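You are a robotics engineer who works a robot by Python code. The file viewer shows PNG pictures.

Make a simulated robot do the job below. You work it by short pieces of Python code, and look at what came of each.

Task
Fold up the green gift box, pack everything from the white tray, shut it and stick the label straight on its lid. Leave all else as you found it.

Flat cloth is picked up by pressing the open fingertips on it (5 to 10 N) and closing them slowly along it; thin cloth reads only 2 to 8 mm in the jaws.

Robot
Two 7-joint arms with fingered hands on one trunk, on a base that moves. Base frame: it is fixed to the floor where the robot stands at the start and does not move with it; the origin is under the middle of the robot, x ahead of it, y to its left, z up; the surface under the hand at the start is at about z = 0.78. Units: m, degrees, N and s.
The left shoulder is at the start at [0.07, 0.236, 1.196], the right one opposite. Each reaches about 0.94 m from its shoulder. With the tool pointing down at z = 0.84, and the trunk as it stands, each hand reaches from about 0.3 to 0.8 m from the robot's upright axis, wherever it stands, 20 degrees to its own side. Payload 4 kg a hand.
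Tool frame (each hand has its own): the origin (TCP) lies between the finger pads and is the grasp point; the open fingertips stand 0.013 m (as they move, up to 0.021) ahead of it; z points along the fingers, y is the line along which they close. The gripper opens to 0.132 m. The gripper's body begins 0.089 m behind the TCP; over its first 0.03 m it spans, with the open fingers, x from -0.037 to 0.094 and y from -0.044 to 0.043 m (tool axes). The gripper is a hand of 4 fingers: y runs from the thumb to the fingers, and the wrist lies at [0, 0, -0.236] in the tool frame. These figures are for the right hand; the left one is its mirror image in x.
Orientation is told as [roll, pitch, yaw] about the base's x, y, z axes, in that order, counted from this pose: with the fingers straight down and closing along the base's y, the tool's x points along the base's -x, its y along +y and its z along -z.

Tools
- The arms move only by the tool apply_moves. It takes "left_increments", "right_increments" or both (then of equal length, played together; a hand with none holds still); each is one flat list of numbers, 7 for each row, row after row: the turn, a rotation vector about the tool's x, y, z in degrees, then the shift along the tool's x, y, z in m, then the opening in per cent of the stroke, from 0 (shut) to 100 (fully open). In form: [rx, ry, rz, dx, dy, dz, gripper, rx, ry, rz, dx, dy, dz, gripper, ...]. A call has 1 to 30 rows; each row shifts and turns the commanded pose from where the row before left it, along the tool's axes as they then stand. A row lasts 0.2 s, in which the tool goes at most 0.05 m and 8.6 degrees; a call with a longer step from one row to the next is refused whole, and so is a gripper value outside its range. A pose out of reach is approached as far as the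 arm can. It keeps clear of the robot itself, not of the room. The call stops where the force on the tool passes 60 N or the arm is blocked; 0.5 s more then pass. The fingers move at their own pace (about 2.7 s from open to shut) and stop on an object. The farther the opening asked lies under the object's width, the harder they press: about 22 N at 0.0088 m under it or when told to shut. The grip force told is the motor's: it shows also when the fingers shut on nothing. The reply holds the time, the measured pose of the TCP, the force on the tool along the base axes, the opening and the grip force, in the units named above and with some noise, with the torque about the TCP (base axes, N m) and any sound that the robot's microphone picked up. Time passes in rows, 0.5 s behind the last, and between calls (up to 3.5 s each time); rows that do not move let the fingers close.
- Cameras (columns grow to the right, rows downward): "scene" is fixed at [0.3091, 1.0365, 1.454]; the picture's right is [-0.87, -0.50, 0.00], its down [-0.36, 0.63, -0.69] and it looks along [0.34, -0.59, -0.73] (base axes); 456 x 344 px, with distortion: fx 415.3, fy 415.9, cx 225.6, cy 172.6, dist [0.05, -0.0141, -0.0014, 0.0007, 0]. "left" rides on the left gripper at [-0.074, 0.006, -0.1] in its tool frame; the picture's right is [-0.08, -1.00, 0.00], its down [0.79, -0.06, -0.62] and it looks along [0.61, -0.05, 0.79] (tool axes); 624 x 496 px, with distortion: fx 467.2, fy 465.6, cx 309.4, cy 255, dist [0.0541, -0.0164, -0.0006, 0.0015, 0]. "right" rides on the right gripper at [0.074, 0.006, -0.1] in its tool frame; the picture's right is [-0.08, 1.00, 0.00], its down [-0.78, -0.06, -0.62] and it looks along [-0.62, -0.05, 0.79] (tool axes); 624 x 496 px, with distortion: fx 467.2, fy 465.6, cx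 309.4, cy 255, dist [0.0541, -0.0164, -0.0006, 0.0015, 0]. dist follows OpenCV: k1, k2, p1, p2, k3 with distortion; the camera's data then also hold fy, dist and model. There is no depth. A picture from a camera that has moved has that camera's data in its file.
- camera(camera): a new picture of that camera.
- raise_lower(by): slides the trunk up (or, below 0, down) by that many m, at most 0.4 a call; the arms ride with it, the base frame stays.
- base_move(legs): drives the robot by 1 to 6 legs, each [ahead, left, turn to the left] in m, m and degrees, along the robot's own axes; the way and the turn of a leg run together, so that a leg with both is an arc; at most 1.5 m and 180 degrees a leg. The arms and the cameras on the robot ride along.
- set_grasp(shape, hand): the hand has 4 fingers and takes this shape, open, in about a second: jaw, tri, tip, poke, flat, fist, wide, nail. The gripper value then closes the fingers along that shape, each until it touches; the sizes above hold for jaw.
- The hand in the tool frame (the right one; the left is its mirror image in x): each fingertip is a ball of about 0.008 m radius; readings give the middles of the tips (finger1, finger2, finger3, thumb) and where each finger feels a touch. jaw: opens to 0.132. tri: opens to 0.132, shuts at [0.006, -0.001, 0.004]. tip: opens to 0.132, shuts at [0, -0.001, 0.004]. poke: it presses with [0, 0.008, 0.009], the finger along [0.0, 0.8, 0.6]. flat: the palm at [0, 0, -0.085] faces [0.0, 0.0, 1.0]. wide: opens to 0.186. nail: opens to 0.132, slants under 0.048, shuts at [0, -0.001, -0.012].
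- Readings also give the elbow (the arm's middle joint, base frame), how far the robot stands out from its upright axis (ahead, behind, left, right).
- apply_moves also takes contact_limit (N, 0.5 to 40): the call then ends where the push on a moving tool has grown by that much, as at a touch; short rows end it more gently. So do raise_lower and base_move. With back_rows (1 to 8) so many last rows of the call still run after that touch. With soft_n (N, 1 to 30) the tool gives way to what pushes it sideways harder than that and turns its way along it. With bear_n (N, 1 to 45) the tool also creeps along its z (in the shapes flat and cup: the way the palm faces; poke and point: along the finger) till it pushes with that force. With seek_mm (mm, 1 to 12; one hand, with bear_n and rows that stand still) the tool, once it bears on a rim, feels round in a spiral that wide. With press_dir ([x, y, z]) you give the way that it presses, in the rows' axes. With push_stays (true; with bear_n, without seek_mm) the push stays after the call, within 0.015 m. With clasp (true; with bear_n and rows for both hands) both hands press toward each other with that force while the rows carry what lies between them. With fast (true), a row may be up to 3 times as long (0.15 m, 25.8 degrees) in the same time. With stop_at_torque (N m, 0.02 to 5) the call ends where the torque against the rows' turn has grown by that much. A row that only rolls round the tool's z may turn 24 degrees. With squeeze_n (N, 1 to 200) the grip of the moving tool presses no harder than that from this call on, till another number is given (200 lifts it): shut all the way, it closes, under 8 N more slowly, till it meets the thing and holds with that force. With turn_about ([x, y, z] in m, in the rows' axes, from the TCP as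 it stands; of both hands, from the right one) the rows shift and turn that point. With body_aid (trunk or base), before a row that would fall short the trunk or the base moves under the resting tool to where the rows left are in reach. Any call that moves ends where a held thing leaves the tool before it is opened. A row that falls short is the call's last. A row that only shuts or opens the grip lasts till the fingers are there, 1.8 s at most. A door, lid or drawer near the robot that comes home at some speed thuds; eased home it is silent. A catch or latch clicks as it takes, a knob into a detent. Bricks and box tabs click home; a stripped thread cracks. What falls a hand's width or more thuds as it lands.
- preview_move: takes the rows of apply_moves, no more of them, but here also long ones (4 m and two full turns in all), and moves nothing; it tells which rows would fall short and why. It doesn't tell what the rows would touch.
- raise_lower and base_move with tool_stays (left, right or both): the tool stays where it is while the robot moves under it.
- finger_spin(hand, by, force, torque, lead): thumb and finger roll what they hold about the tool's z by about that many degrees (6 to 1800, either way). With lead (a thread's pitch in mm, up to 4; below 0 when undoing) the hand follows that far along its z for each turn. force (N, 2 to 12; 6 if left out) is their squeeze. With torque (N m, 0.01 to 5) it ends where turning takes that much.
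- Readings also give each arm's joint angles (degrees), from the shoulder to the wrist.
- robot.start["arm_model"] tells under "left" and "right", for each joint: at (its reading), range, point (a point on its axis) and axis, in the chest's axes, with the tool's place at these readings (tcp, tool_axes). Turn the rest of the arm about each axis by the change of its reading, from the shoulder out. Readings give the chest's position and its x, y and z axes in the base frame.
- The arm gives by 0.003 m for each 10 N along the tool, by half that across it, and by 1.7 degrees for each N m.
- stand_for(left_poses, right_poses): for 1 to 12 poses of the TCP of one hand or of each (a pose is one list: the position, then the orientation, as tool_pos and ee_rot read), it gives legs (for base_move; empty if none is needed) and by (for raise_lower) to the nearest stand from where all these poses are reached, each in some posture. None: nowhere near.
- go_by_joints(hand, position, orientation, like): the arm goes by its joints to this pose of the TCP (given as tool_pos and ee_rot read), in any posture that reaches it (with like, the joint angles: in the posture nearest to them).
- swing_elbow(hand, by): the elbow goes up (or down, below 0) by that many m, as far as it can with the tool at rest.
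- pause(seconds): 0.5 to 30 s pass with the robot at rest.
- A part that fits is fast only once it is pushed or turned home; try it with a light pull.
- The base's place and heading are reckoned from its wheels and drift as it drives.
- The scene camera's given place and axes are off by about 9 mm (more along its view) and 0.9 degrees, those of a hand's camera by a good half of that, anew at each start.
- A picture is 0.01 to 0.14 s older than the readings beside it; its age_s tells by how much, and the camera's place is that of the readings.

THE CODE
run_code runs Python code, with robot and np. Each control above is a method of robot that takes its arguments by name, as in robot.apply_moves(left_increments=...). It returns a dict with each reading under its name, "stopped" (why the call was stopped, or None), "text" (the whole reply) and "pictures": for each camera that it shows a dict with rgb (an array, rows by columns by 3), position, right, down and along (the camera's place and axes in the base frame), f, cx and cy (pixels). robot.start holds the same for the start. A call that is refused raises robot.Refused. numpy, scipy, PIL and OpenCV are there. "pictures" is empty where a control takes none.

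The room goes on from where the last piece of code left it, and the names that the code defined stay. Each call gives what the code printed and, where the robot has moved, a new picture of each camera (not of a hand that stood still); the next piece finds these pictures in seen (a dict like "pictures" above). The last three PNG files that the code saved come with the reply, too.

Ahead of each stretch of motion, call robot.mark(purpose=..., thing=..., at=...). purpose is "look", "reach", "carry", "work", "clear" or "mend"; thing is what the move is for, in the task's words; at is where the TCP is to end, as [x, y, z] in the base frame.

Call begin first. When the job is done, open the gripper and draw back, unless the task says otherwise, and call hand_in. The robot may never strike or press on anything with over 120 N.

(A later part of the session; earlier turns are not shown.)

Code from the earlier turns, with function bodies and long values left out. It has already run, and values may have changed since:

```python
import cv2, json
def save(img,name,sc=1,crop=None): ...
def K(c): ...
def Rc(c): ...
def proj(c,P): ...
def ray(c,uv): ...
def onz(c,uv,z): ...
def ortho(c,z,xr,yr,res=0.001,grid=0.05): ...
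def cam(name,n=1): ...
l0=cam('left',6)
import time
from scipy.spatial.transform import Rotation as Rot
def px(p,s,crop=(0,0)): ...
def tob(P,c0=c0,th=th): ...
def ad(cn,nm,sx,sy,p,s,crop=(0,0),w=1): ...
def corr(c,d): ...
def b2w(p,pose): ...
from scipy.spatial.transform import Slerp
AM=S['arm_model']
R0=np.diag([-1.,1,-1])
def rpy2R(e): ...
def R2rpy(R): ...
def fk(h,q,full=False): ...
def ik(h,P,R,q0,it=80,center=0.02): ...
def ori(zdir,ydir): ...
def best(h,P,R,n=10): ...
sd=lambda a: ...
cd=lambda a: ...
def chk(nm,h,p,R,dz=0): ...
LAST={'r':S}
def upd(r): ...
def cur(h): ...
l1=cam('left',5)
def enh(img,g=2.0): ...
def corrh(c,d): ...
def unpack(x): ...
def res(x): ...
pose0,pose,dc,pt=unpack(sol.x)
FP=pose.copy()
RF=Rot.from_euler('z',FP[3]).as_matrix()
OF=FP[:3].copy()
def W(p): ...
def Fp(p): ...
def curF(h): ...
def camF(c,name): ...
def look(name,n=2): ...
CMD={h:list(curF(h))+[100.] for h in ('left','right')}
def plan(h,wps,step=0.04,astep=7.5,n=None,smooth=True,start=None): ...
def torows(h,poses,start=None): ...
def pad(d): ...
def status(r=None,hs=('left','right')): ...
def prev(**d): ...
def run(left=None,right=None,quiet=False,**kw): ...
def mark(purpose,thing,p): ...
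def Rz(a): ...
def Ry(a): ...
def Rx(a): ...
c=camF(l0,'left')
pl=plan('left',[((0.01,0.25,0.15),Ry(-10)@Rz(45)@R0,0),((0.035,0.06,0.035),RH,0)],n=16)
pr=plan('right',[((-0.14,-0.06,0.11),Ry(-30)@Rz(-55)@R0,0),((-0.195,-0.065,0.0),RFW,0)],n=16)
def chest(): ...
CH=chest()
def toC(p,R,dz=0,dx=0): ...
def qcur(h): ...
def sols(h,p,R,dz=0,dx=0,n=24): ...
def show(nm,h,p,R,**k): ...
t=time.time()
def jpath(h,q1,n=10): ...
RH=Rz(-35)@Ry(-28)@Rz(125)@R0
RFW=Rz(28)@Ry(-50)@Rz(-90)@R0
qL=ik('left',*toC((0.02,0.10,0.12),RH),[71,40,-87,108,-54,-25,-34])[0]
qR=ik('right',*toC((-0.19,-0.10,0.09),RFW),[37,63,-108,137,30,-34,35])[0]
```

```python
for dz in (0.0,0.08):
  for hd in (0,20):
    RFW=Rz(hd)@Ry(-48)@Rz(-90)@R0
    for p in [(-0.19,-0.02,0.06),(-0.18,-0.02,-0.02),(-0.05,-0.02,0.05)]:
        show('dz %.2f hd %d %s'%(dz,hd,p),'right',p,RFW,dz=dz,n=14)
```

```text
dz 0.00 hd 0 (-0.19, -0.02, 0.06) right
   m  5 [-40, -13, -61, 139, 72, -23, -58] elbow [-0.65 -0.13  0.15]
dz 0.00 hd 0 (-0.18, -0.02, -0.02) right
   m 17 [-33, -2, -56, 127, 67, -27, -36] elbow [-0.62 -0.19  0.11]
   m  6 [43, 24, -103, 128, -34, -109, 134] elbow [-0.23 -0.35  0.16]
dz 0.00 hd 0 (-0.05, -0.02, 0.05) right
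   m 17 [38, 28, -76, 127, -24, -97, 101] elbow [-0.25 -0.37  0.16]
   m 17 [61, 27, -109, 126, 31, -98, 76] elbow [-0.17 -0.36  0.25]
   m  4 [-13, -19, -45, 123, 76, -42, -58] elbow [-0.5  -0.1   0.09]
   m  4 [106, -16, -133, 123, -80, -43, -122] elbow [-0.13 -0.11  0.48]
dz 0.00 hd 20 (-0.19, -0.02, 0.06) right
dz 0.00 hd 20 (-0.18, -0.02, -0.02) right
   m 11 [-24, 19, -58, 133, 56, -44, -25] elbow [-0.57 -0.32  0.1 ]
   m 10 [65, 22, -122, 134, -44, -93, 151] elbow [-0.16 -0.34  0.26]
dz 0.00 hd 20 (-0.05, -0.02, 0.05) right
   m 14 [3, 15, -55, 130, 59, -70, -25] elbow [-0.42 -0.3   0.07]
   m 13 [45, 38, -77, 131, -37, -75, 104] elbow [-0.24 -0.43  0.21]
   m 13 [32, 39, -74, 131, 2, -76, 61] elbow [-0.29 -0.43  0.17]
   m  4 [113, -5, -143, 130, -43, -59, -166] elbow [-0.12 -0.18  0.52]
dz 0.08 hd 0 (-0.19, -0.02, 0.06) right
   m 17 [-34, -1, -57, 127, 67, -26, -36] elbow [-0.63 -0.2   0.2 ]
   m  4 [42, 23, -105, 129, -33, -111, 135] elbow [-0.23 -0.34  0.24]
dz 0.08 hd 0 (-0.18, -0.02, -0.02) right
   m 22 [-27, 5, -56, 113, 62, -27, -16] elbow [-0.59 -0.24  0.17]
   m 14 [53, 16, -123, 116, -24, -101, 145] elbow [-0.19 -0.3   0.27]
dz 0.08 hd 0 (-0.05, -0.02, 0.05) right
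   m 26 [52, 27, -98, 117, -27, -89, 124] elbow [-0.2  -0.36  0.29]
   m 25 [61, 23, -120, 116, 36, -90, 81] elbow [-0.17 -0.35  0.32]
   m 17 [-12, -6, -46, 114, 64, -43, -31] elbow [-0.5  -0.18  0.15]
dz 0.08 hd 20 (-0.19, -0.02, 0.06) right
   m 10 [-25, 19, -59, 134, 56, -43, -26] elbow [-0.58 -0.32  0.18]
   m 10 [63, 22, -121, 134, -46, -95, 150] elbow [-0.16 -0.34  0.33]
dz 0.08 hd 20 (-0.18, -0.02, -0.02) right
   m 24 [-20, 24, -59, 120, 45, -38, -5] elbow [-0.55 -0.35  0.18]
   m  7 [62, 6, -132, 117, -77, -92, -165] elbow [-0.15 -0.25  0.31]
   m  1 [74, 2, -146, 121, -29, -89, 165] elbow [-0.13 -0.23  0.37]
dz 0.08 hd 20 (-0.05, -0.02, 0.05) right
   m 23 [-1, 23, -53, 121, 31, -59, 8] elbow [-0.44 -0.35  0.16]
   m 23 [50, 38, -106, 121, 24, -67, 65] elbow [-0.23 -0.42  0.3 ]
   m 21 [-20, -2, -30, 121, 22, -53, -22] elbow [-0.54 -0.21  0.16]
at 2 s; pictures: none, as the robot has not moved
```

```python
RFW=Rz(20)@Ry(-48)@Rz(-90)@R0
preR=np.array([-0.205,-0.03,0.03]); preL=np.array([0.015,0.085,0.10])
mark('reach','green gift box, front wall',preR)
r=upd(robot.raise_lower(by=0.08)); CH=chest()
qL=ik('left',*toC(preL,RH),[73,35,-89,107,-60,-31,-29])[0]; print(qL.round()); jpath('left',qL,5)
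qR=ik('right',*toC(preR,RFW),[-20,24,-59,120,45,-38,-5])[0]; print(qR.round()); jpath('right',qR,5)
def gj(h,p,R,like=None):
    kw={} if like is None else {'like':[float(v) for v in like]}
    r=upd(robot.go_by_joints(hand=h,position=[float(v) for v in W(p)],orientation=[float(v) for v in R2rpy(RF@R)],**kw))
    CMD[h]=[np.array(p,float),R,CMD[h][2]]; status(r,(h,)); return r
CMD['left'][:2]=curF('left')
gj('right',preR,RFW,qR)
mark('reach','green gift box, base',preL)
gj('left',preL,RH,qL)
print(LAST['r']['text'])
```

```text
[ 73.  42. -89. 114. -59. -31. -30.]
  0.0 [-0.015  0.435  0.27 ] z [ 0. -0. -1.] wrist [-0.02  0.44  0.51] elbow [-0.29  0.48  0.68]
  0.2 [-0.066  0.542  0.232] z [ 0.14 -0.02 -0.99] wrist [-0.1   0.55  0.47] elbow [-0.39  0.55  0.63]
  0.4 [-0.086  0.516  0.138] z [ 0.21 -0.12 -0.97] wrist [-0.14  0.54  0.37] elbow [-0.42  0.58  0.52]
  0.6 [-0.052  0.385  0.068] z [ 0.25 -0.25 -0.94] wrist [-0.11  0.44  0.29] elbow [-0.38  0.57  0.42]
  0.8 [-0.007  0.218  0.063] z [ 0.28 -0.31 -0.91] wrist [-0.07  0.29  0.28] elbow [-0.29  0.52  0.38]
  1.0 [0.015 0.085 0.1  ] z [ 0.38 -0.27 -0.88] wrist [-0.08  0.15  0.31] elbow [-0.18  0.44  0.41]
[-24.  25. -62. 130.  55. -39. -16.]
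  0.0 [ 0.037 -0.023  0.261] z [ 0. -0. -1.] wrist [ 0.04 -0.02  0.5 ] elbow [-0.12 -0.26  0.59]
  0.2 [-0.062  0.143  0.135] z [-0.15  0.51 -0.85] wrist [-0.03  0.02  0.34] elbow [-0.11 -0.28  0.44]
  0.4 [-0.148  0.257  0.147] z [-0.1   0.89 -0.44] wrist [-0.12  0.05  0.25] elbow [-0.17 -0.3   0.3 ]
  0.6 [-0.143  0.258  0.186] z [ 0.29  0.95 -0.12] wrist [-0.21  0.03  0.22] elbow [-0.28 -0.32  0.2 ]
  0.8 [-0.121  0.143  0.14 ] z [ 0.7   0.67 -0.24] wrist [-0.29 -0.02  0.2 ] elbow [-0.43 -0.34  0.16]
  1.0 [-0.205 -0.03   0.03 ] z [ 0.7   0.25 -0.67] wrist [-0.37 -0.09  0.19] elbow [-0.57 -0.36  0.19]
right p [-0.2047 -0.0295  0.0297] err [ 0.0003  0.0005 -0.0003] 0.1deg F [-0.5  0.2 -0.3] w 0.1316 gf 0.1 q [-24, 25, -62, 130, 54, -39, -16]
t 8.9 stopped None []
left p [0.0151 0.0848 0.1002] err [ 0.0001 -0.0002  0.0002] 0.3deg F [0.3 0.6 0.4] w 0.1321 gf 0.1 q [72, 42, -89, 114, -59, -31, -30]
t 14.1 stopped None []
time_s: 14.1
left_tool_pos: [0.6043, 0.3244, 0.883]
left_ee_rot: [-23.3, 15.8, 101.7]
left_force: [0.1, 0.6, 0.4]
left_wrist_torque: [0.01, 0.01, 0.03]
left_width: 0.1321
left_grasp_force: 0.1
left_shape: jaw
left_fingertips: [[-0.0226, 0.0737, 0.0049], [-0.0003, 0.0736, 0.0052], [0.0232, 0.074, 0.0052], [0.0, -0.0765, 0.0033]]
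left_joint angles: [72.1, 42.0, -89.0, 113.6, -58.8, -30.9, -29.8]
left_elbow: [0.3183, 0.6202, 1.1929]
right_tool_pos: [0.4218, 0.1569, 0.8127]
right_ee_rot: [47.9, 0.1, -55.0]
right_force: [-0.7, 0.2, 0.9]
right_wrist_torque: [-0.03, 0.02, -0.04]
right_width: 0.1316
right_grasp_force: 0.1
right_shape: jaw
right_fingertips: [[0.0234, 0.0748, 0.005], [-0.0003, 0.0737, 0.0053], [-0.0222, 0.0734, 0.004], [-0.0008, -0.0765, 0.0028]]
right_joint angles: [-24.9, 24.8, -61.0, 130.1, 53.0, -38.7, -16.0]
right_elbow: [0.1498, -0.256, 0.9755]
trunk travel left (down, up): [-0.755, 0.185]
robot x, y, heading: [0.1114, 0.1041, 15.1]
stands out: [0.62, 0.288, 0.511, 0.431]
chest position: [0.1116, 0.1058, 1.2763]
chest axes: [[0.9668, 0.2555, -0.0019], [-0.2555, 0.9668, -0.0004], [0.0017, 0.0008, 1.0]]
at 14 s; pictures: scene, right, left
```

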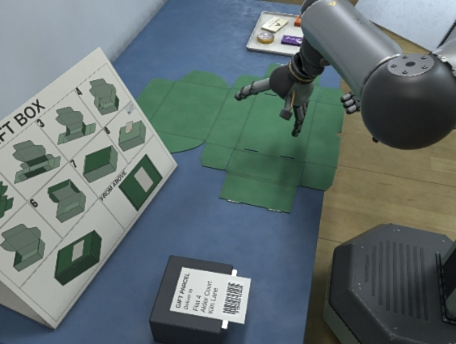

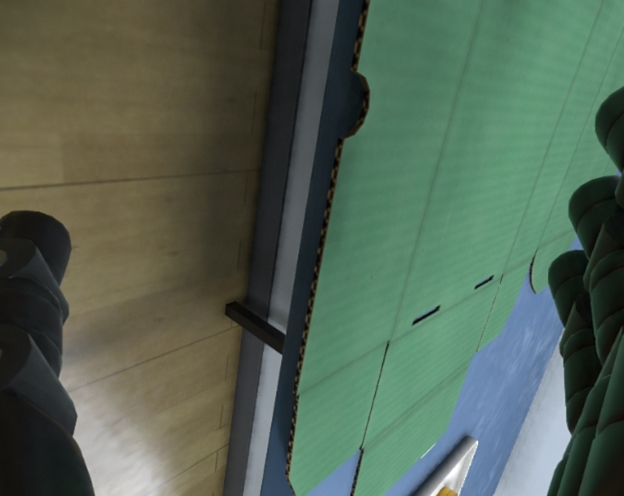

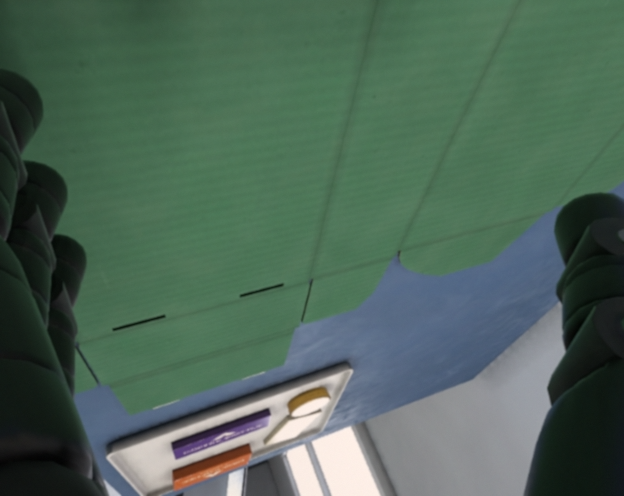

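```python
A_=0.083; B_=0.1265; EH=0.1232
def hinge(p,ax,ang):
    T=np.eye(4); R=Rot.from_rotvec(np.radians(ang)*np.array(ax,float)).as_matrix(); p=np.array([p[0],p[1],-0.001]); T[:3,:3]=R; T[:3,3]=p-R@p; return T
BOX=dict(x=0,y=0,yaw=0,front=0,back=0,lid=0,tuck=0,eFL=0,eFR=0,eBL=0,eBR=0,sL=0,sR=0,mL=0,mR=0,iL=0,iR=0,dL=0,dR=0)
def panels(b):
    T0=np.eye(4); T0[:3,:3]=Rz(b['yaw']); T0[:2,3]=b['x'],b['y']; out={}
    def add(n,T,poly): out[n]=(np.array([[p[0],p[1],0,1] for p in poly])@T.T)[:,:3]; out['T'+n]=T
    add('base',T0,[(-A_,-B_),(A_,-B_),(A_,B_),(-A_,B_)])
    Tf=T0@hinge((-A_,0),(0,1,0),b['front']); Tb=T0@hinge((A_,0),(0,-1,0),b['back'])
    add('front',Tf,[(-A_,-EH),(-0.1587,-EH),(-0.1587,-0.012),(-0.152,0),(-0.1587,0.012),(-0.1587,EH),(-A_,EH)])
    add('back',Tb,[(A_,-EH),(0.1595,-EH),(0.1595,EH),(A_,EH)])
    Tl=Tb@hinge((0.1595,0),(0,-1,0),b['lid']); add('lid',Tl,[(0.1595,-0.1157),(0.322,-0.1157),(0.322,0.1157),(0.1595,0.1157)])
    Tt=Tl@hinge((0.322,0),(0,-1,0),b['tuck']); add('tuck',Tt,[(0.322,-0.1104),(0.376,-0.1104),(0.387,-0.104),(0.3914,-0.092),(0.3914,0.092),(0.387,0.104),(0.376,0.1104),(0.322,0.1104)])
    for s,k in ((1,'L'),(-1,'R')):
        for sx,T,kk in ((-1,Tf,'F'),(1,Tb,'B')):
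            add('e'+kk+k,T@hinge((0,s*EH),(s,0,0),b['e'+kk+k]),[(sx*x,s*y) for x,y in [(0.0855,EH),(0.0855,0.198),(0.0896,0.202),(0.1417,0.202),(0.1538,0.1778),(0.1587,EH)]])
        Ts=T0@hinge((0,s*B_),(s,0,0),b['s'+k]); add('s'+k,Ts,[(-0.0835,s*B_),(-0.0835,s*0.204),(0.0835,s*0.204),(0.0835,s*B_)])
        Tm=Ts@hinge((0,s*0.204),(s,0,0),b['m'+k]); add('m'+k,Tm,[(-0.081,s*0.204),(-0.081,s*0.2103),(0.081,s*0.2103),(0.081,s*0.204)])
        Ti=Tm@hinge((0,s*0.2103),(s,0,0),b['i'+k]); add('i'+k,Ti,[(x,s*y) for x,y in [(-0.081,0.2103),(-0.0767,0.2858),(-0.059,0.2858),(-0.057,0.2885),(-0.031,0.2885),(-0.029,0.2858),(0.029,0.2858),(0.031,0.2885),(0.057,0.2885),(0.059,0.2858),(0.0767,0.2858),(0.081,0.2103)]])
        add('d'+k,Tl@hinge((0,s*0.1157),(s,0,0),b['d'+k]),[(x,s*y) for x,y in [(0.1617,0.1157),(0.164,0.133),(0.171,0.15),(0.182,0.164),(0.196,0.175),(0.213,0.181),(0.2301,0.1832),(0.2904,0.1832),(0.318,0.1157)]])
        for sx in (1,-1): add('slot%s%d'%(k,sx),T0,[(sx*0.0267,s*0.1182),(sx*0.0611,s*0.1182),(sx*0.0611,s*0.1227),(sx*0.0267,s*0.1227)])
    return out
def drawpoly(im,c,P,sc,crop,col,closed=True):
    Q=np.vstack([P,P[:1]]) if closed else np.asarray(P)
    D=np.vstack([np.linspace(a,b,14) for a,b in zip(Q,Q[1:])]); uv=proj(c,D)
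    ok=uv[:,0]>-5e3; uv=(uv-np.array(crop[:2])+0.5)*sc-0.5
    for i in range(len(uv)-1):
        if ok[i] and ok[i+1]: cv2.line(im,tuple((uv[i]*16).astype(int).tolist()),tuple((uv[i+1]*16).astype(int).tolist()),col,1,cv2.LINE_AA,4)
def overlay(c,b=None,sc=2,crop=None,only=None,g=0.6,extra=()):
    im=enh(c['rgb'],g) if g else c['rgb']; crop=crop or (0,0,im.shape[1],im.shape[0])
    im=cv2.resize(im[crop[1]:crop[3],crop[0]:crop[2]],None,fx=sc,fy=sc,interpolation=cv2.INTER_CUBIC).copy()
    if b is not None:
        for n,P in panels(b).items():
            if n[0]!='T' and (only is None or n in only): drawpoly(im,c,P,sc,crop,(255,80,80))
    for P in extra: drawpoly(im,c,np.array(P,float),sc,crop,(255,255,0))
    return im
SCROP=(110,0,400,240)
def views(b=BOX,which='slr',scrop=SCROP,**k):
    global cs,cl,cr
    if 's' in which: cs=look('scene',4); save(overlay(cs,b,4,scrop,**k),'s.png')
    if 'l' in which: cl=look('left',2); save(overlay(cl,b,2,**k),'l.png')
    if 'r' in which: cr=look('right',2); save(overlay(cr,b,2,**k),'r.png')
views()
sc2=cs; l2=cl; r2=cr
```

```text
at 14 s; pictures: s.png, l.png, r.png
```

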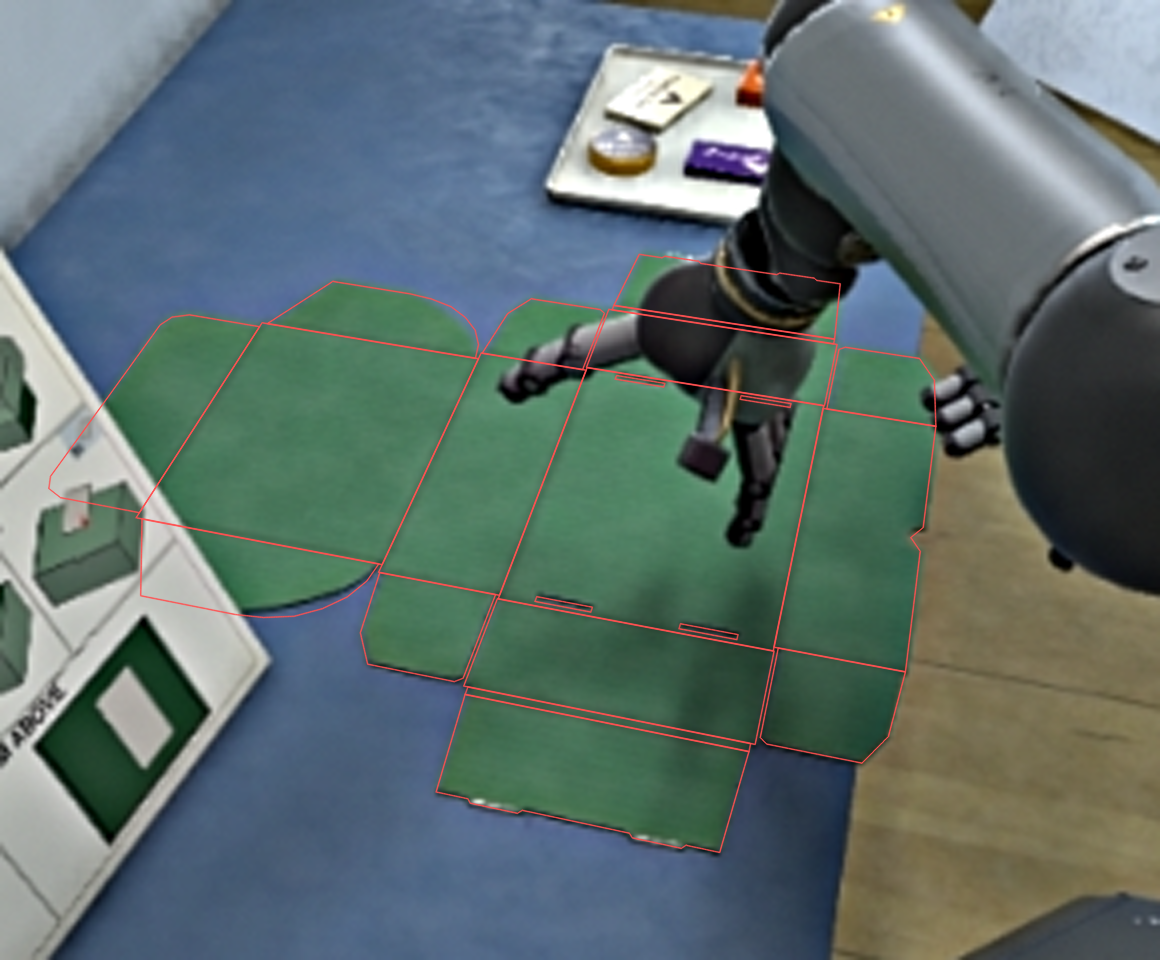

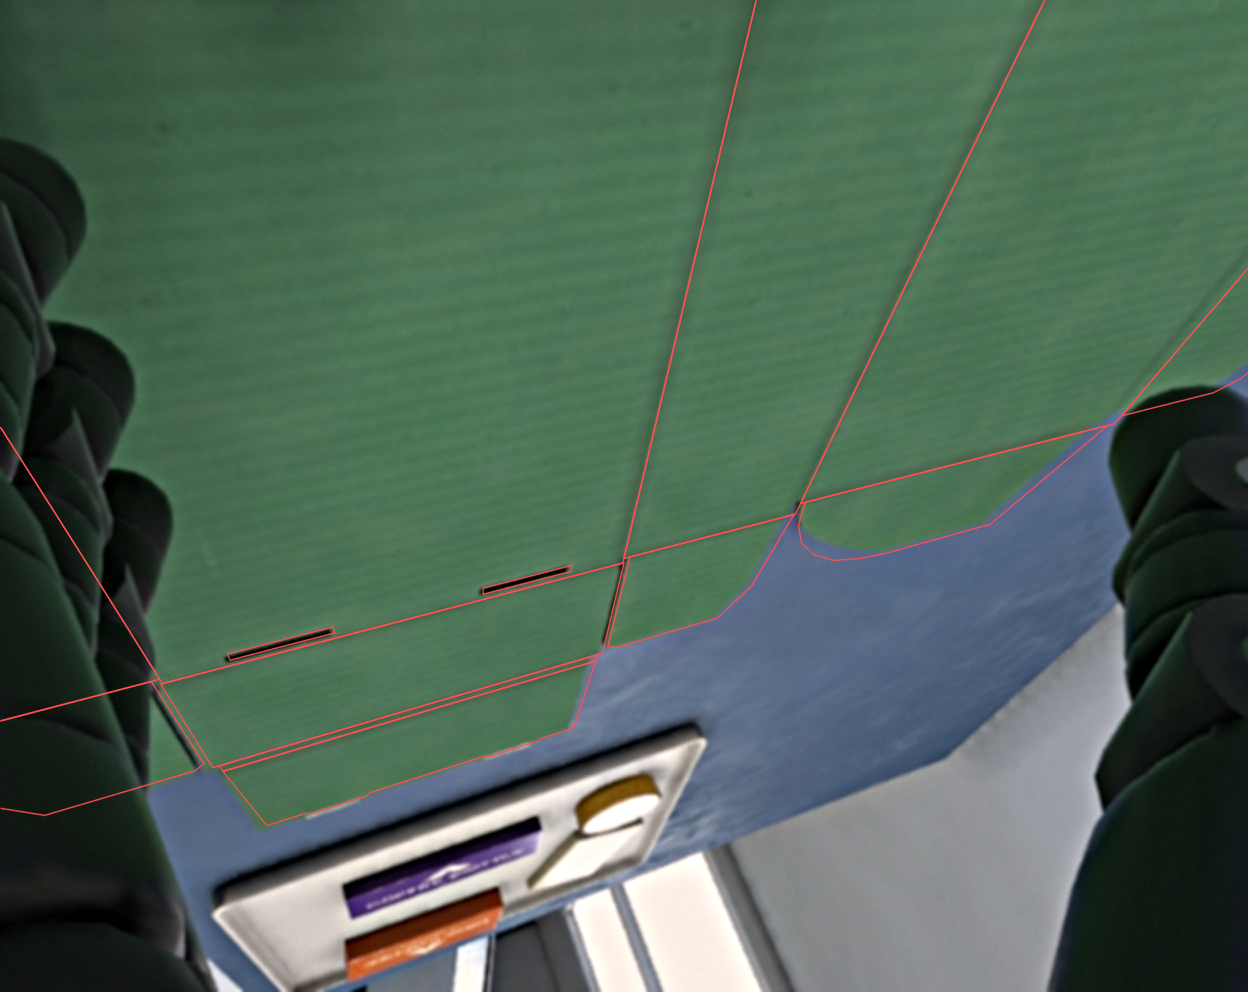

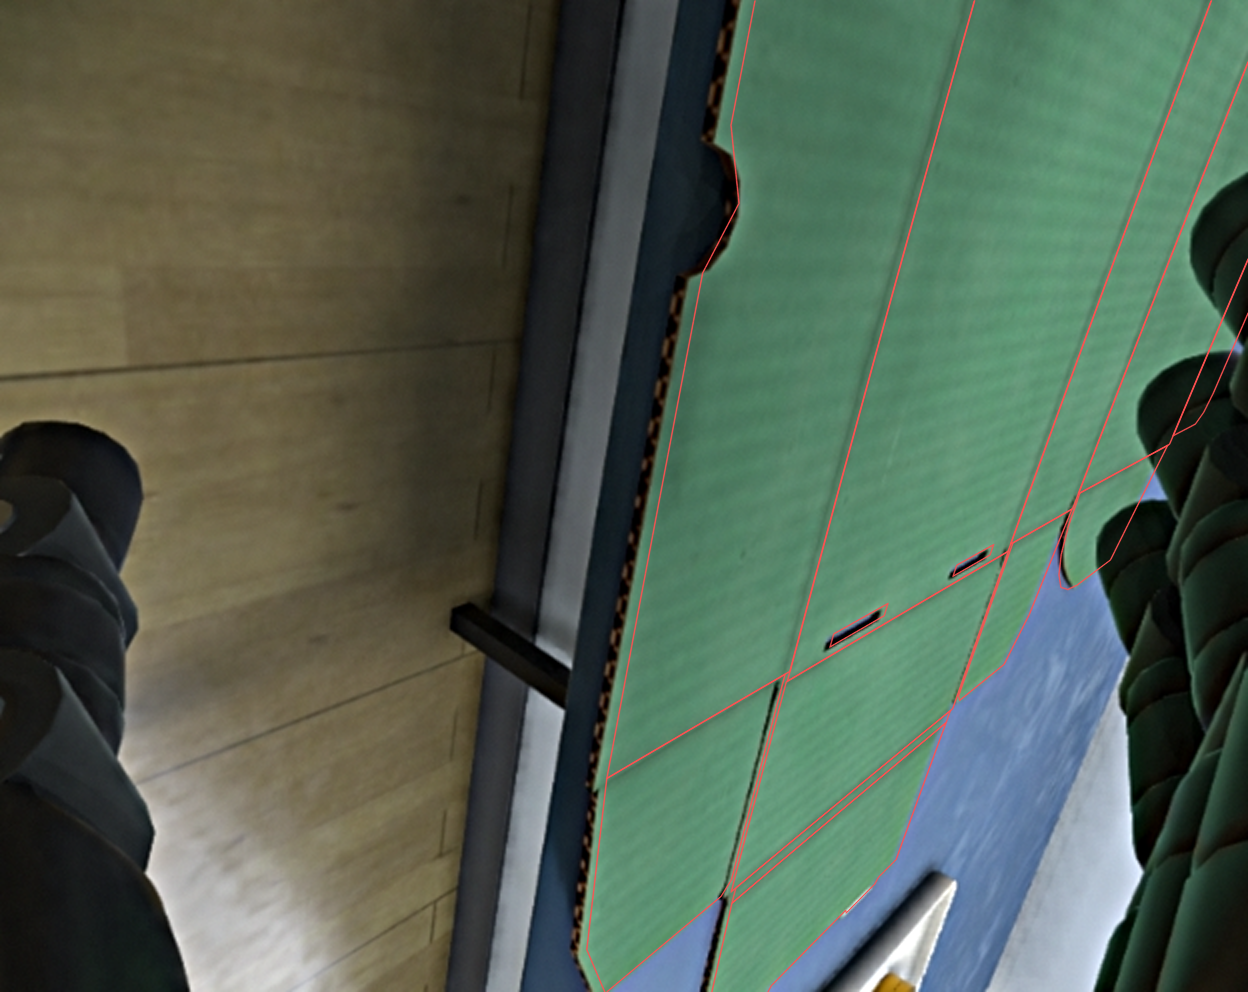

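```python
RH=Rz(-15)@Ry(-27)@Rz(90)@R0
FT=np.array([0,0.008,0.005])         # middle fingertip, jaw shut
LEAD=np.array([-0.023,0.008,0.005])
def tcp_for(ball,R,off): return np.asarray(ball,float)-R@off
hold_ball=np.array([0.04,0.05,0.008])
pl=plan('left',[(tcp_for(hold_ball+[0,0,0.012],RH,FT),RH,0)],n=13)
pr=plan('right',[(tcp_for((-0.178,-0.05,-0.012),RFW,LEAD),RFW,0)],n=13)
prev(left=pl,right=pr)
mark('reach','green gift box, base and front wall',pl[-1][0])
run(left=pl,right=pr)
print(LAST['r']['left_fingertips'],LAST['r']['right_fingertips'])
pl=plan('left',[(tcp_for(hold_ball-[0,0,0.008],RH,FT),RH,0)],step=0.002)
r=run(left=pl,contact_limit=5)
p,R=curF('left'); print([(p+R@np.array(t)).round(4) for t in r['left_fingertips']]); print(r['text'])
```

```text
13 rows: every row is in reach
left fingertips at the last pose, as now bent (base frame): [[0.579, 0.32, 0.773], [0.579, 0.297, 0.773], [0.579, 0.274, 0.773], [0.712, 0.297, 0.842]]
right fingertips at the last pose, as now bent (base frame): [[0.462, 0.207, 0.82], [0.475, 0.188, 0.82], [0.488, 0.169, 0.82], [0.392, 0.13, 0.71]]
left p [0.0456 0.0483 0.0279] err [ 0.0009 -0.0005 -0.0002] 0.3deg F [-0.2 -0.3 -0.1] w 0.0418 gf 0.1 q [71, 27, -98, 98, -56, -40, -45]
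right p [-0.1951 -0.0325 -0.0144] err [-0.0007 -0.001   0.0002] 0.1deg F [-0.3 -0.  -0.4] w 0.0485 gf 0.0 q [-23, 26, -60, 122, 46, -36, -5]
t 17.9 stopped None ["left joints allow a turn about the tool's z of: [160.0, -360.0]", "right joints allow a turn about the tool's z of: [190.0, -180.0]"]
[[-0.0238, 0.0235, 0.0049], [0.0005, 0.0247, 0.005], [0.0232, 0.0254, 0.0058], [0.0, -0.0346, 0.0041]] [[0.023, 0.0279, 0.0059], [0.0002, 0.0274, 0.0062], [-0.0225, 0.0365, 0.0058], [-0.0003, -0.0363, 0.0039]]
left p [0.0448 0.0482 0.0165] err [0. 0. 0.] 0.0deg F [-0.1 -0.2  3. ] w 0.0003 gf 21.9 q [70, 26, -99, 97, -54, -40, -46]
right p [-0.1945 -0.0326 -0.0133] err [-0.0001 -0.0012  0.0013] 0.1deg F [-0.8  0.1  1.4] w 0.0012 gf 5.3 q [-23, 26, -60, 122, 46, -36, -5]
t 20.4 stopped stopped in row 9 (left hand): the force on the tool changed by as much as was asked; the commanded pose now lies on the row's line, as far along as the tool got ['right_touch: [-, -, [-0.0239, 0.0311, 0.0145], -]', "left joints allow a turn about the tool's z of: [150.0, -360.0]", "stopped in row 9 (left hand): the force on the tool changed by as much as was asked; the commanded pose now lies on the row's line, as far along as the tool got"]
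[array([0.057 , 0.069 , 0.0199]), array([0.0412, 0.0495, 0.0079]), array([0.0455, 0.0239, 0.0192]), array([0.0492, 0.0475, 0.0159])]
time_s: 20.4
left_tool_pos: [0.6425, 0.2967, 0.7993]
left_ee_rot: [-27.0, 0.1, 89.8]
left_force: [-0.1, -0.2, 3.0]
left_wrist_torque: [0.01, 0.01, -0.02]
left_width: 0.0003
left_grasp_force: 21.9
left_shape: jaw
left_fingertips: [[-0.0233, -0.0072, -0.0002], [-0.0004, 0.0073, 0.0059], [0.0232, -0.0075, 0.0008], [-0.0005, -0.0037, 0.0025]]
left_joint angles: [70.0, 26.4, -98.7, 96.9, -53.7, -40.4, -46.4]
left_elbow: [0.377, 0.5517, 1.1611]
right_tool_pos: [0.4322, 0.1568, 0.7695]
right_ee_rot: [48.0, 0.0, -55.1]
right_force: [-0.8, -0.1, 1.4]
right_wrist_torque: [0.0, -0.08, 0.02]
right_width: 0.0012
right_grasp_force: 5.3
right_shape: jaw
right_fingertips: [[0.0227, 0.0043, 0.0052], [0.0001, 0.0073, 0.0074], [-0.0235, 0.0316, 0.0051], [-0.0002, -0.008, 0.0044]]
right_touch: [-, -, [-0.0239, 0.0311, 0.0145], -]
right_joint angles: [-22.6, 26.5, -59.6, 122.3, 46.0, -36.0, -5.2]
right_elbow: [0.1646, -0.2578, 0.972]
left joints allow a turn about the tool's z of: [150.0, -360.0]
trunk travel left (down, up): [-0.757, 0.183]
robot x, y, heading: [0.1114, 0.1041, 15.1]
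stands out: [0.6, 0.288, 0.432, 0.443]
chest position: [0.1116, 0.1054, 1.2765]
chest axes: [[0.9668, 0.2555, -0.0018], [-0.2555, 0.9668, -0.0001], [0.0017, 0.0005, 1.0]]
stopped in row 9 (left hand): the force on the tool changed by as much as was asked; the commanded pose now lies on the row's line, as far along as the tool got
at 20 s; pictures: scene, right, left
```

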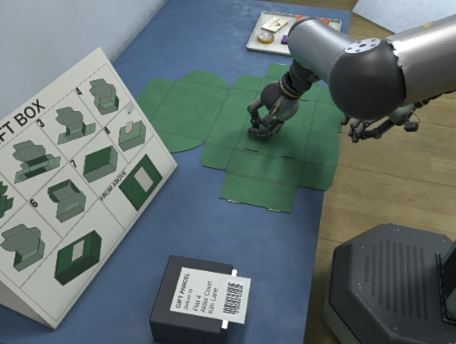

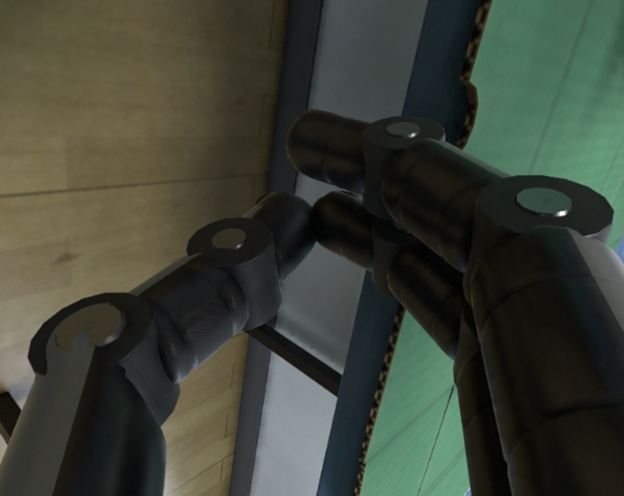

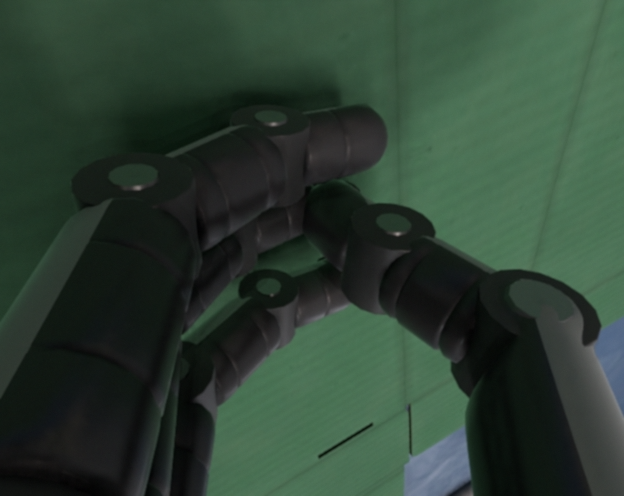

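```python
views()
def intool(h,c,uv,xplane):
    p,R=curF(h); o=R.T@(c['position']-p); d=ray(c,uv)@R
    return (o+d*((xplane-o[0])/d[:,0])[:,None]).round(4)
print('L finger',intool('left',cl,[(270,118),(133,177)],-0.033),intool('left',cl,[(365,137)],-0.023),'thumb',intool('left',cl,[(393,224),(545,297)],-0.011))
print('R finger',intool('right',cr,[(403,129),(543,201)],0.033),intool('right',cr,[(310,145)],0.023),'thumb',intool('right',cr,[(228,238),(88,326)],0.011))
p,R=curF('right'); print([(p+R@np.array(t)).round(4) for t in LAST['r']['right_fingertips']], p+R@np.array([-0.0239,0.0311,0.0145]))
save(enh(cs['rgb'],0.8),'s2.png',8,(230,60,430,170))
```

```text
L finger [[-0.033   0.0088 -0.0107]
 [-0.033   0.0278 -0.0376]] [[-0.023  -0.0134  0.0062]] thumb [[-0.011  -0.02   -0.0131]
 [-0.011  -0.0463 -0.035 ]]
R finger [[ 0.033   0.0188 -0.0114]
 [ 0.033   0.0343 -0.0406]] [[ 0.023  -0.0004  0.0066]] thumb [[ 0.011  -0.0197 -0.0135]
 [ 0.011  -0.0416 -0.0393]]
[array([-0.1959, -0.009 , -0.0136]), array([-0.1848, -0.029 , -0.0128]), array([-0.1631, -0.0462,  0.0068]), array([-0.1964, -0.0335, -0.0222])] [-1.56669608e-01 -4.43472019e-02  9.16210387e-05]
at 21 s; pictures: l.png, r.png, s2.png
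```

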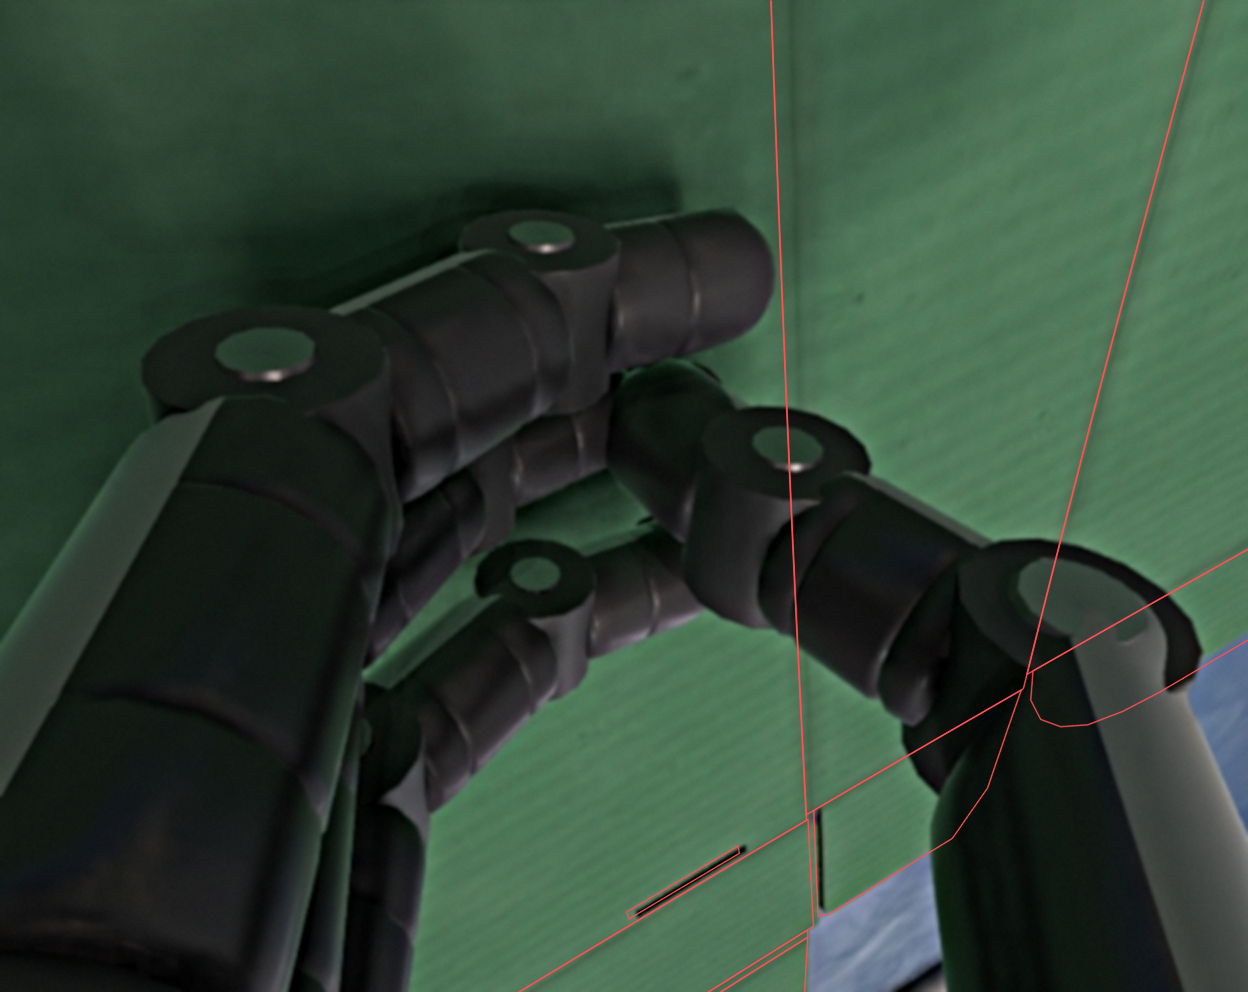

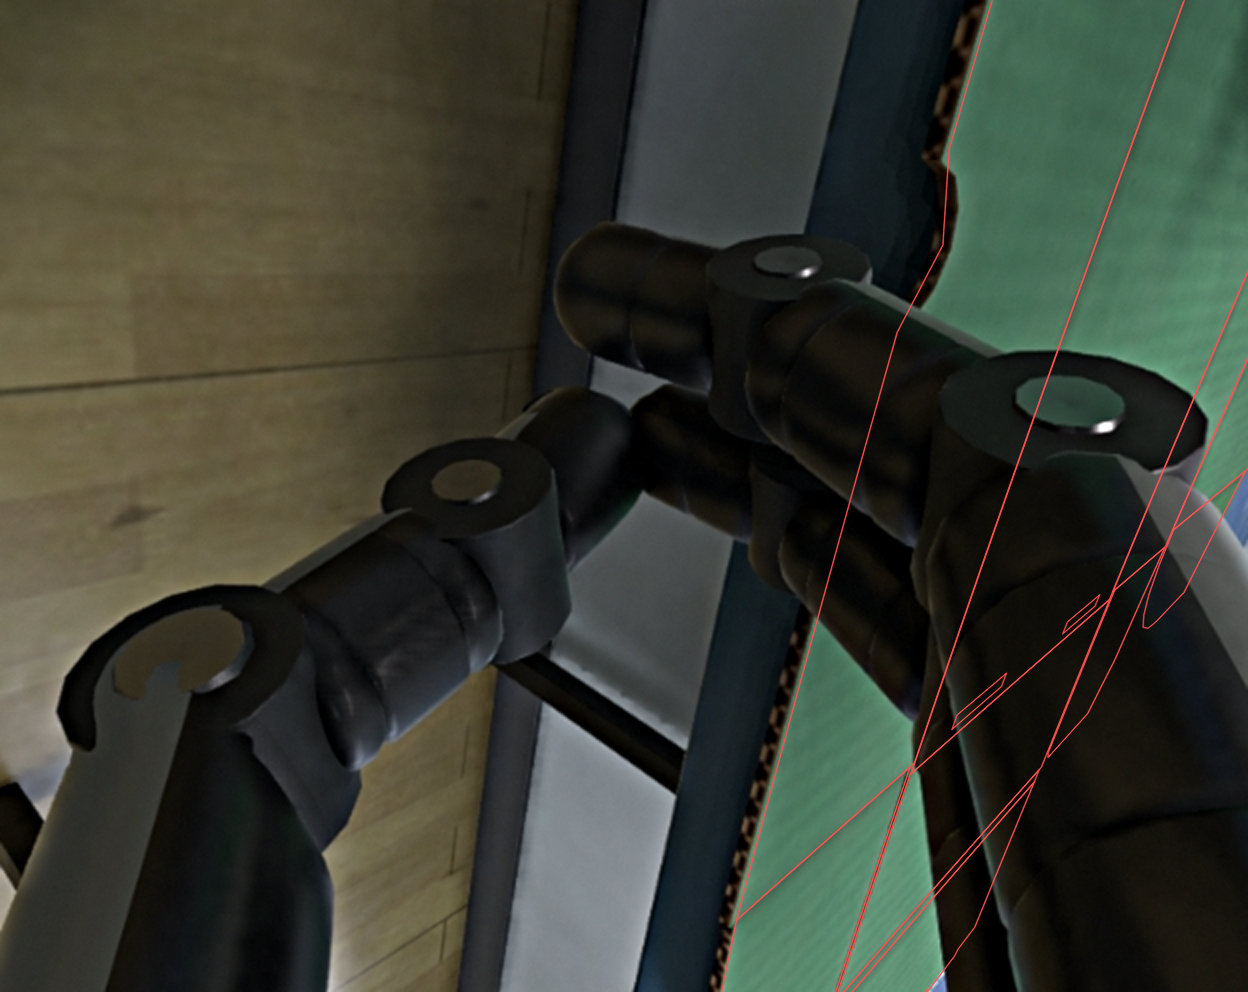

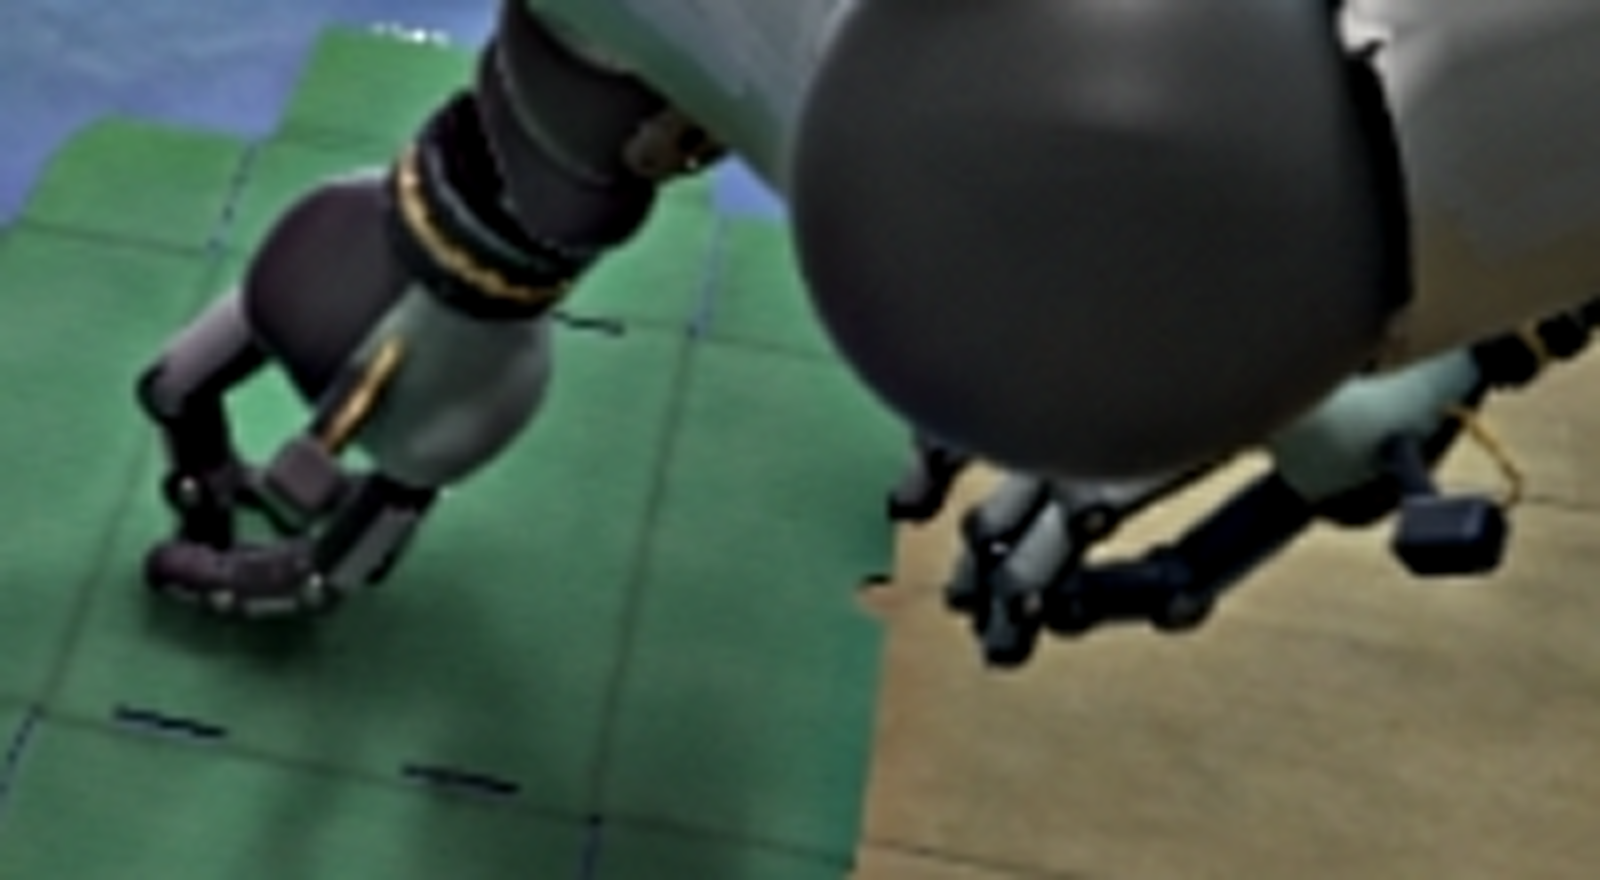

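```python
def thumb(g): return np.array([0,-0.010-0.066*g/100,0.004])
def finger(g,x=0): return np.array([x,0.008+0.066*g/100,0.005])
g=40
p1=np.array([-0.199,-0.042,0.002]); p2=tcp_for((-0.152,-0.075,-0.016),RFW,thumb(g))
pr=plan('right',[(p1,RFW,g)],n=7); pr+=plan('right',[(p2,RFW,g)],n=5,start=pr[-1])
pl=plan('left',[(CMD['left'][0]-[0,0,0.002],RH,0)],n=4)
mark('reach','green gift box, front wall',p2)
r=run(left=pl,right=pr)
def tips(h):
    p,R=curF(h); return np.array([(p+R@np.array(t)) for t in LAST['r'][h+'_fingertips']]).round(4)
print(tips('right'),tips('left'),r['right_fingertips'])
views(which='r')
```

```text
left p [0.045  0.0481 0.0162] err [ 0.0002 -0.0001  0.0017] 0.3deg F [ 0.7 -0.3  5.6] w 0.0003 gf 22.4 q [70, 26, -99, 97, -54, -40, -46]
right p [-0.1325 -0.0701  0.0122] err [-0.0006 -0.0025 -0.0015] 0.2deg F [-0.6  0.2 -0.5] w 0.0526 gf 0.2 q [-16, 32, -52, 126, 35, -46, 5]
t 23.5 stopped None ['right_touch: [-, -, -, [-0.0018, -0.0312, -0.0109]]', "left joints allow a turn about the tool's z of: [150.0, -360.0]", "right joints allow a turn about the tool's z of: [190.0, -190.0]"]
[[-0.1158 -0.0391  0.0341]
 [-0.1079 -0.0616  0.0342]
 [-0.0995 -0.083   0.034 ]
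 [-0.1534 -0.0776 -0.0165]] [[0.0572 0.0689 0.0195]
 [0.0414 0.0495 0.0076]
 [0.0449 0.0239 0.0197]
 [0.0494 0.0474 0.0156]] [[0.0235, 0.0339, 0.0048], [-0.0004, 0.0338, 0.0045], [-0.0233, 0.0341, 0.005], [0.0001, -0.0362, 0.0028]]
at 24 s; pictures: scene, right, r.png
```

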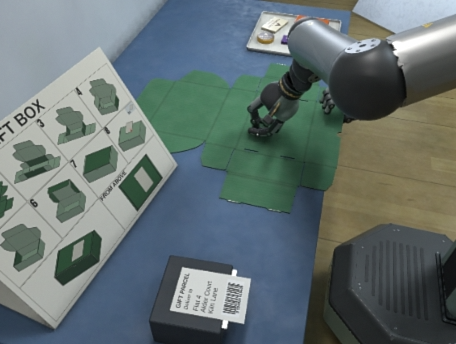

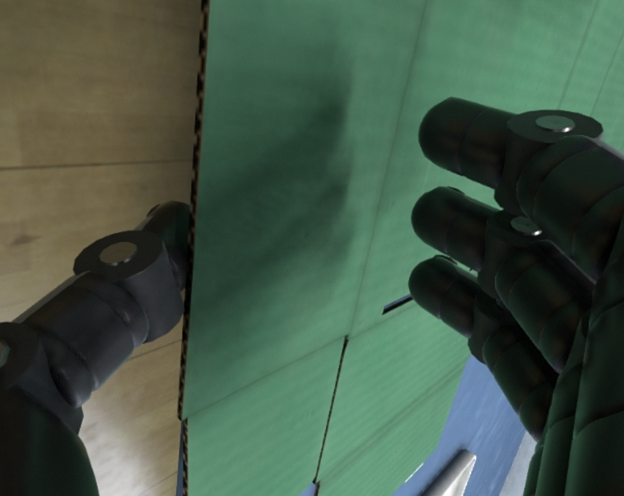

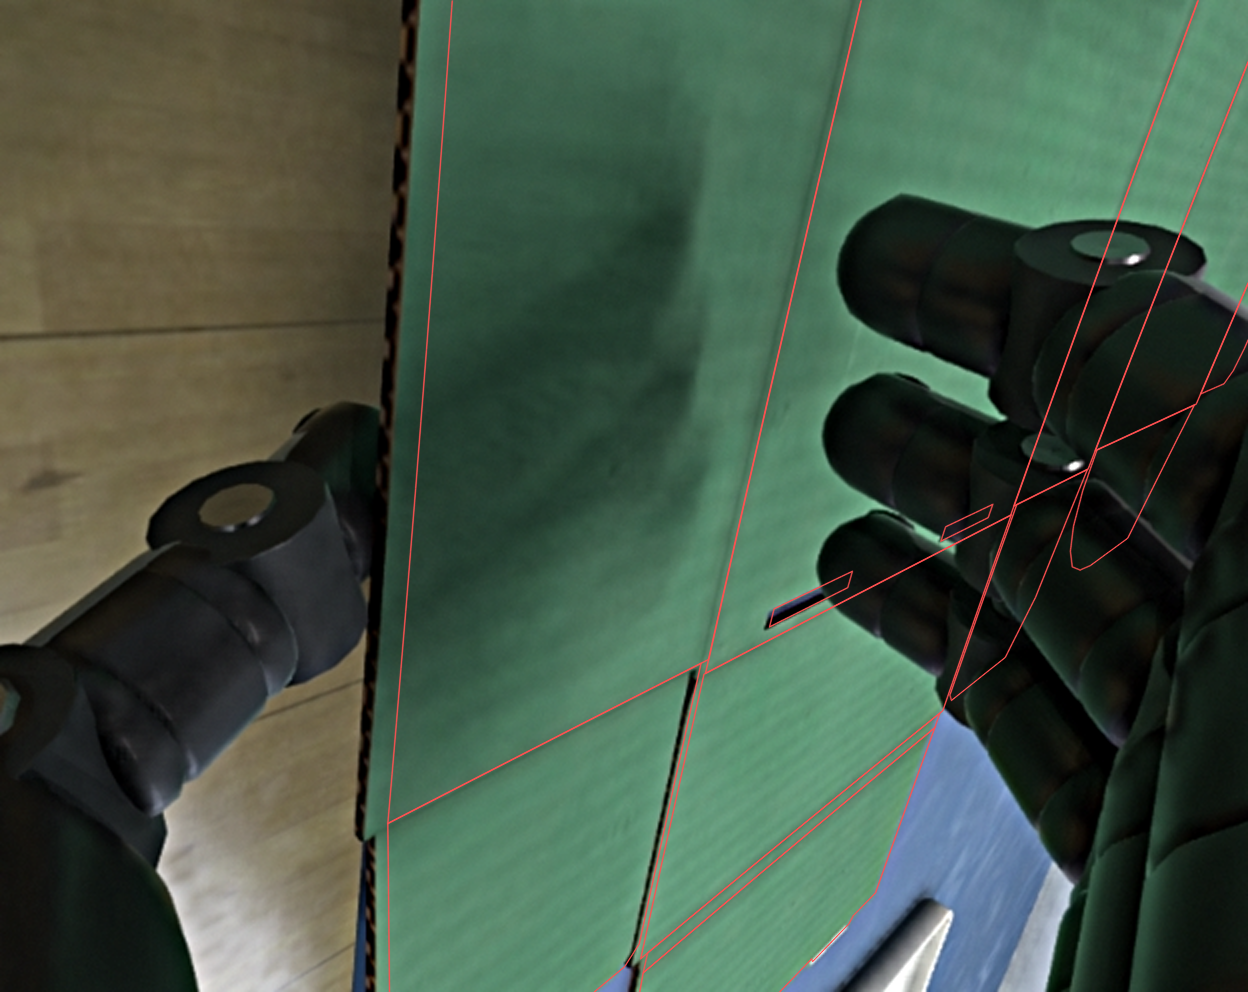

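```python
def fw_ball(al,rho,y,off=0.009): return np.array([-A_-rho*cd(al)-off*sd(al),y,-0.001+rho*sd(al)-off*cd(al)])
wps=[(tcp_for((-0.152,-0.075,-0.004),RFW,thumb(g)),RFW,g)]
for al,rho in ((15,0.067),(30,0.065),(45,0.063),(60,0.062),(75,0.061),(90,0.060),(105,0.060),(120,0.060)):
    wps.append((tcp_for(fw_ball(al,rho,-0.078),RFW,thumb(g)),RFW,g))
pr=plan('right',wps,step=0.011); pr+=[pr[-1]]*3
prev(right=pr)
mark('work','green gift box, front wall',pr[-1][0])
r=run(right=pr); print(r['text'])
BOX['front']=120
views()
```

```text
16 rows: every row is in reach
right fingertips at the last pose, as now bent (base frame): [[0.599, 0.193, 0.889], [0.612, 0.174, 0.889], [0.626, 0.155, 0.889], [0.573, 0.146, 0.838]]
left p [0.0495 0.0479 0.0188] err [ 0.0047 -0.0002  0.0043] 0.5deg F [ 5.6  0.2 10.4] w 0.0003 gf 22.3 q [70, 26, -99, 97, -54, -41, -46]
right p [-0.0451 -0.0733  0.0848] err [-0.0044 -0.0026 -0.0004] 0.6deg F [-6.3 -1.2 -2.3] w 0.0515 gf 0.2 q [-6, 28, -38, 129, 10, -62, 20]
t 27.0 stopped None ['left_mean force: [6.29, 0.64, 10.94]', 'right_mean force: [-5.85, -3.78, -2.44]', 'right_touch: [-, -, -, [-0.0019, -0.0313, 0.0099]]', "right joints allow a turn about the tool's z of: [90.0, -300.0]"]
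time_s: 27.0
left_tool_pos: [0.6471, 0.2977, 0.8016]
left_ee_rot: [-27.5, 0.0, 90.1]
left_force: [5.4, 1.6, 10.4]
left_mean force: [6.29, 0.64, 10.94]
left_wrist_torque: [-0.02, 0.0, 0.02]
left_width: 0.0003
left_grasp_force: 22.3
left_shape: jaw
left_fingertips: [[-0.0231, -0.0088, -0.0001], [-0.0002, 0.0045, 0.0043], [0.0231, -0.0077, 0.0002], [-0.0008, -0.0061, 0.002]]
left_joint angles: [70.1, 26.2, -98.6, 96.8, -53.9, -40.9, -46.0]
left_elbow: [0.3796, 0.5551, 1.1643]
right_tool_pos: [0.587, 0.1561, 0.8676]
right_ee_rot: [47.4, 0.1, -55.0]
right_force: [-5.8, -2.8, -2.3]
right_mean force: [-5.85, -3.78, -2.44]
right_wrist_torque: [-0.08, 0.15, -0.04]
right_width: 0.0515
right_grasp_force: 0.2
right_shape: jaw
right_fingertips: [[0.0235, 0.0339, 0.0048], [-0.0004, 0.0338, 0.0045], [-0.0233, 0.0341, 0.005], [-0.0002, -0.0352, 0.003]]
right_touch: [-, -, -, [-0.0019, -0.0313, 0.0099]]
right_joint angles: [-6.2, 27.7, -38.5, 128.6, 10.0, -62.5, 19.5]
right_elbow: [0.2647, -0.2471, 0.959]
right joints allow a turn about the tool's z of: [90.0, -300.0]
trunk travel left (down, up): [-0.757, 0.183]
robot x, y, heading: [0.1114, 0.1041, 15.1]
stands out: [0.603, 0.288, 0.43, 0.46]
chest position: [0.1107, 0.1039, 1.2777]
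chest axes: [[0.9668, 0.2555, -0.0018], [-0.2555, 0.9668, 0.0007], [0.0019, -0.0002, 1.0]]
at 27 s; pictures: scene, right, left, s.png, l.png, r.png
```

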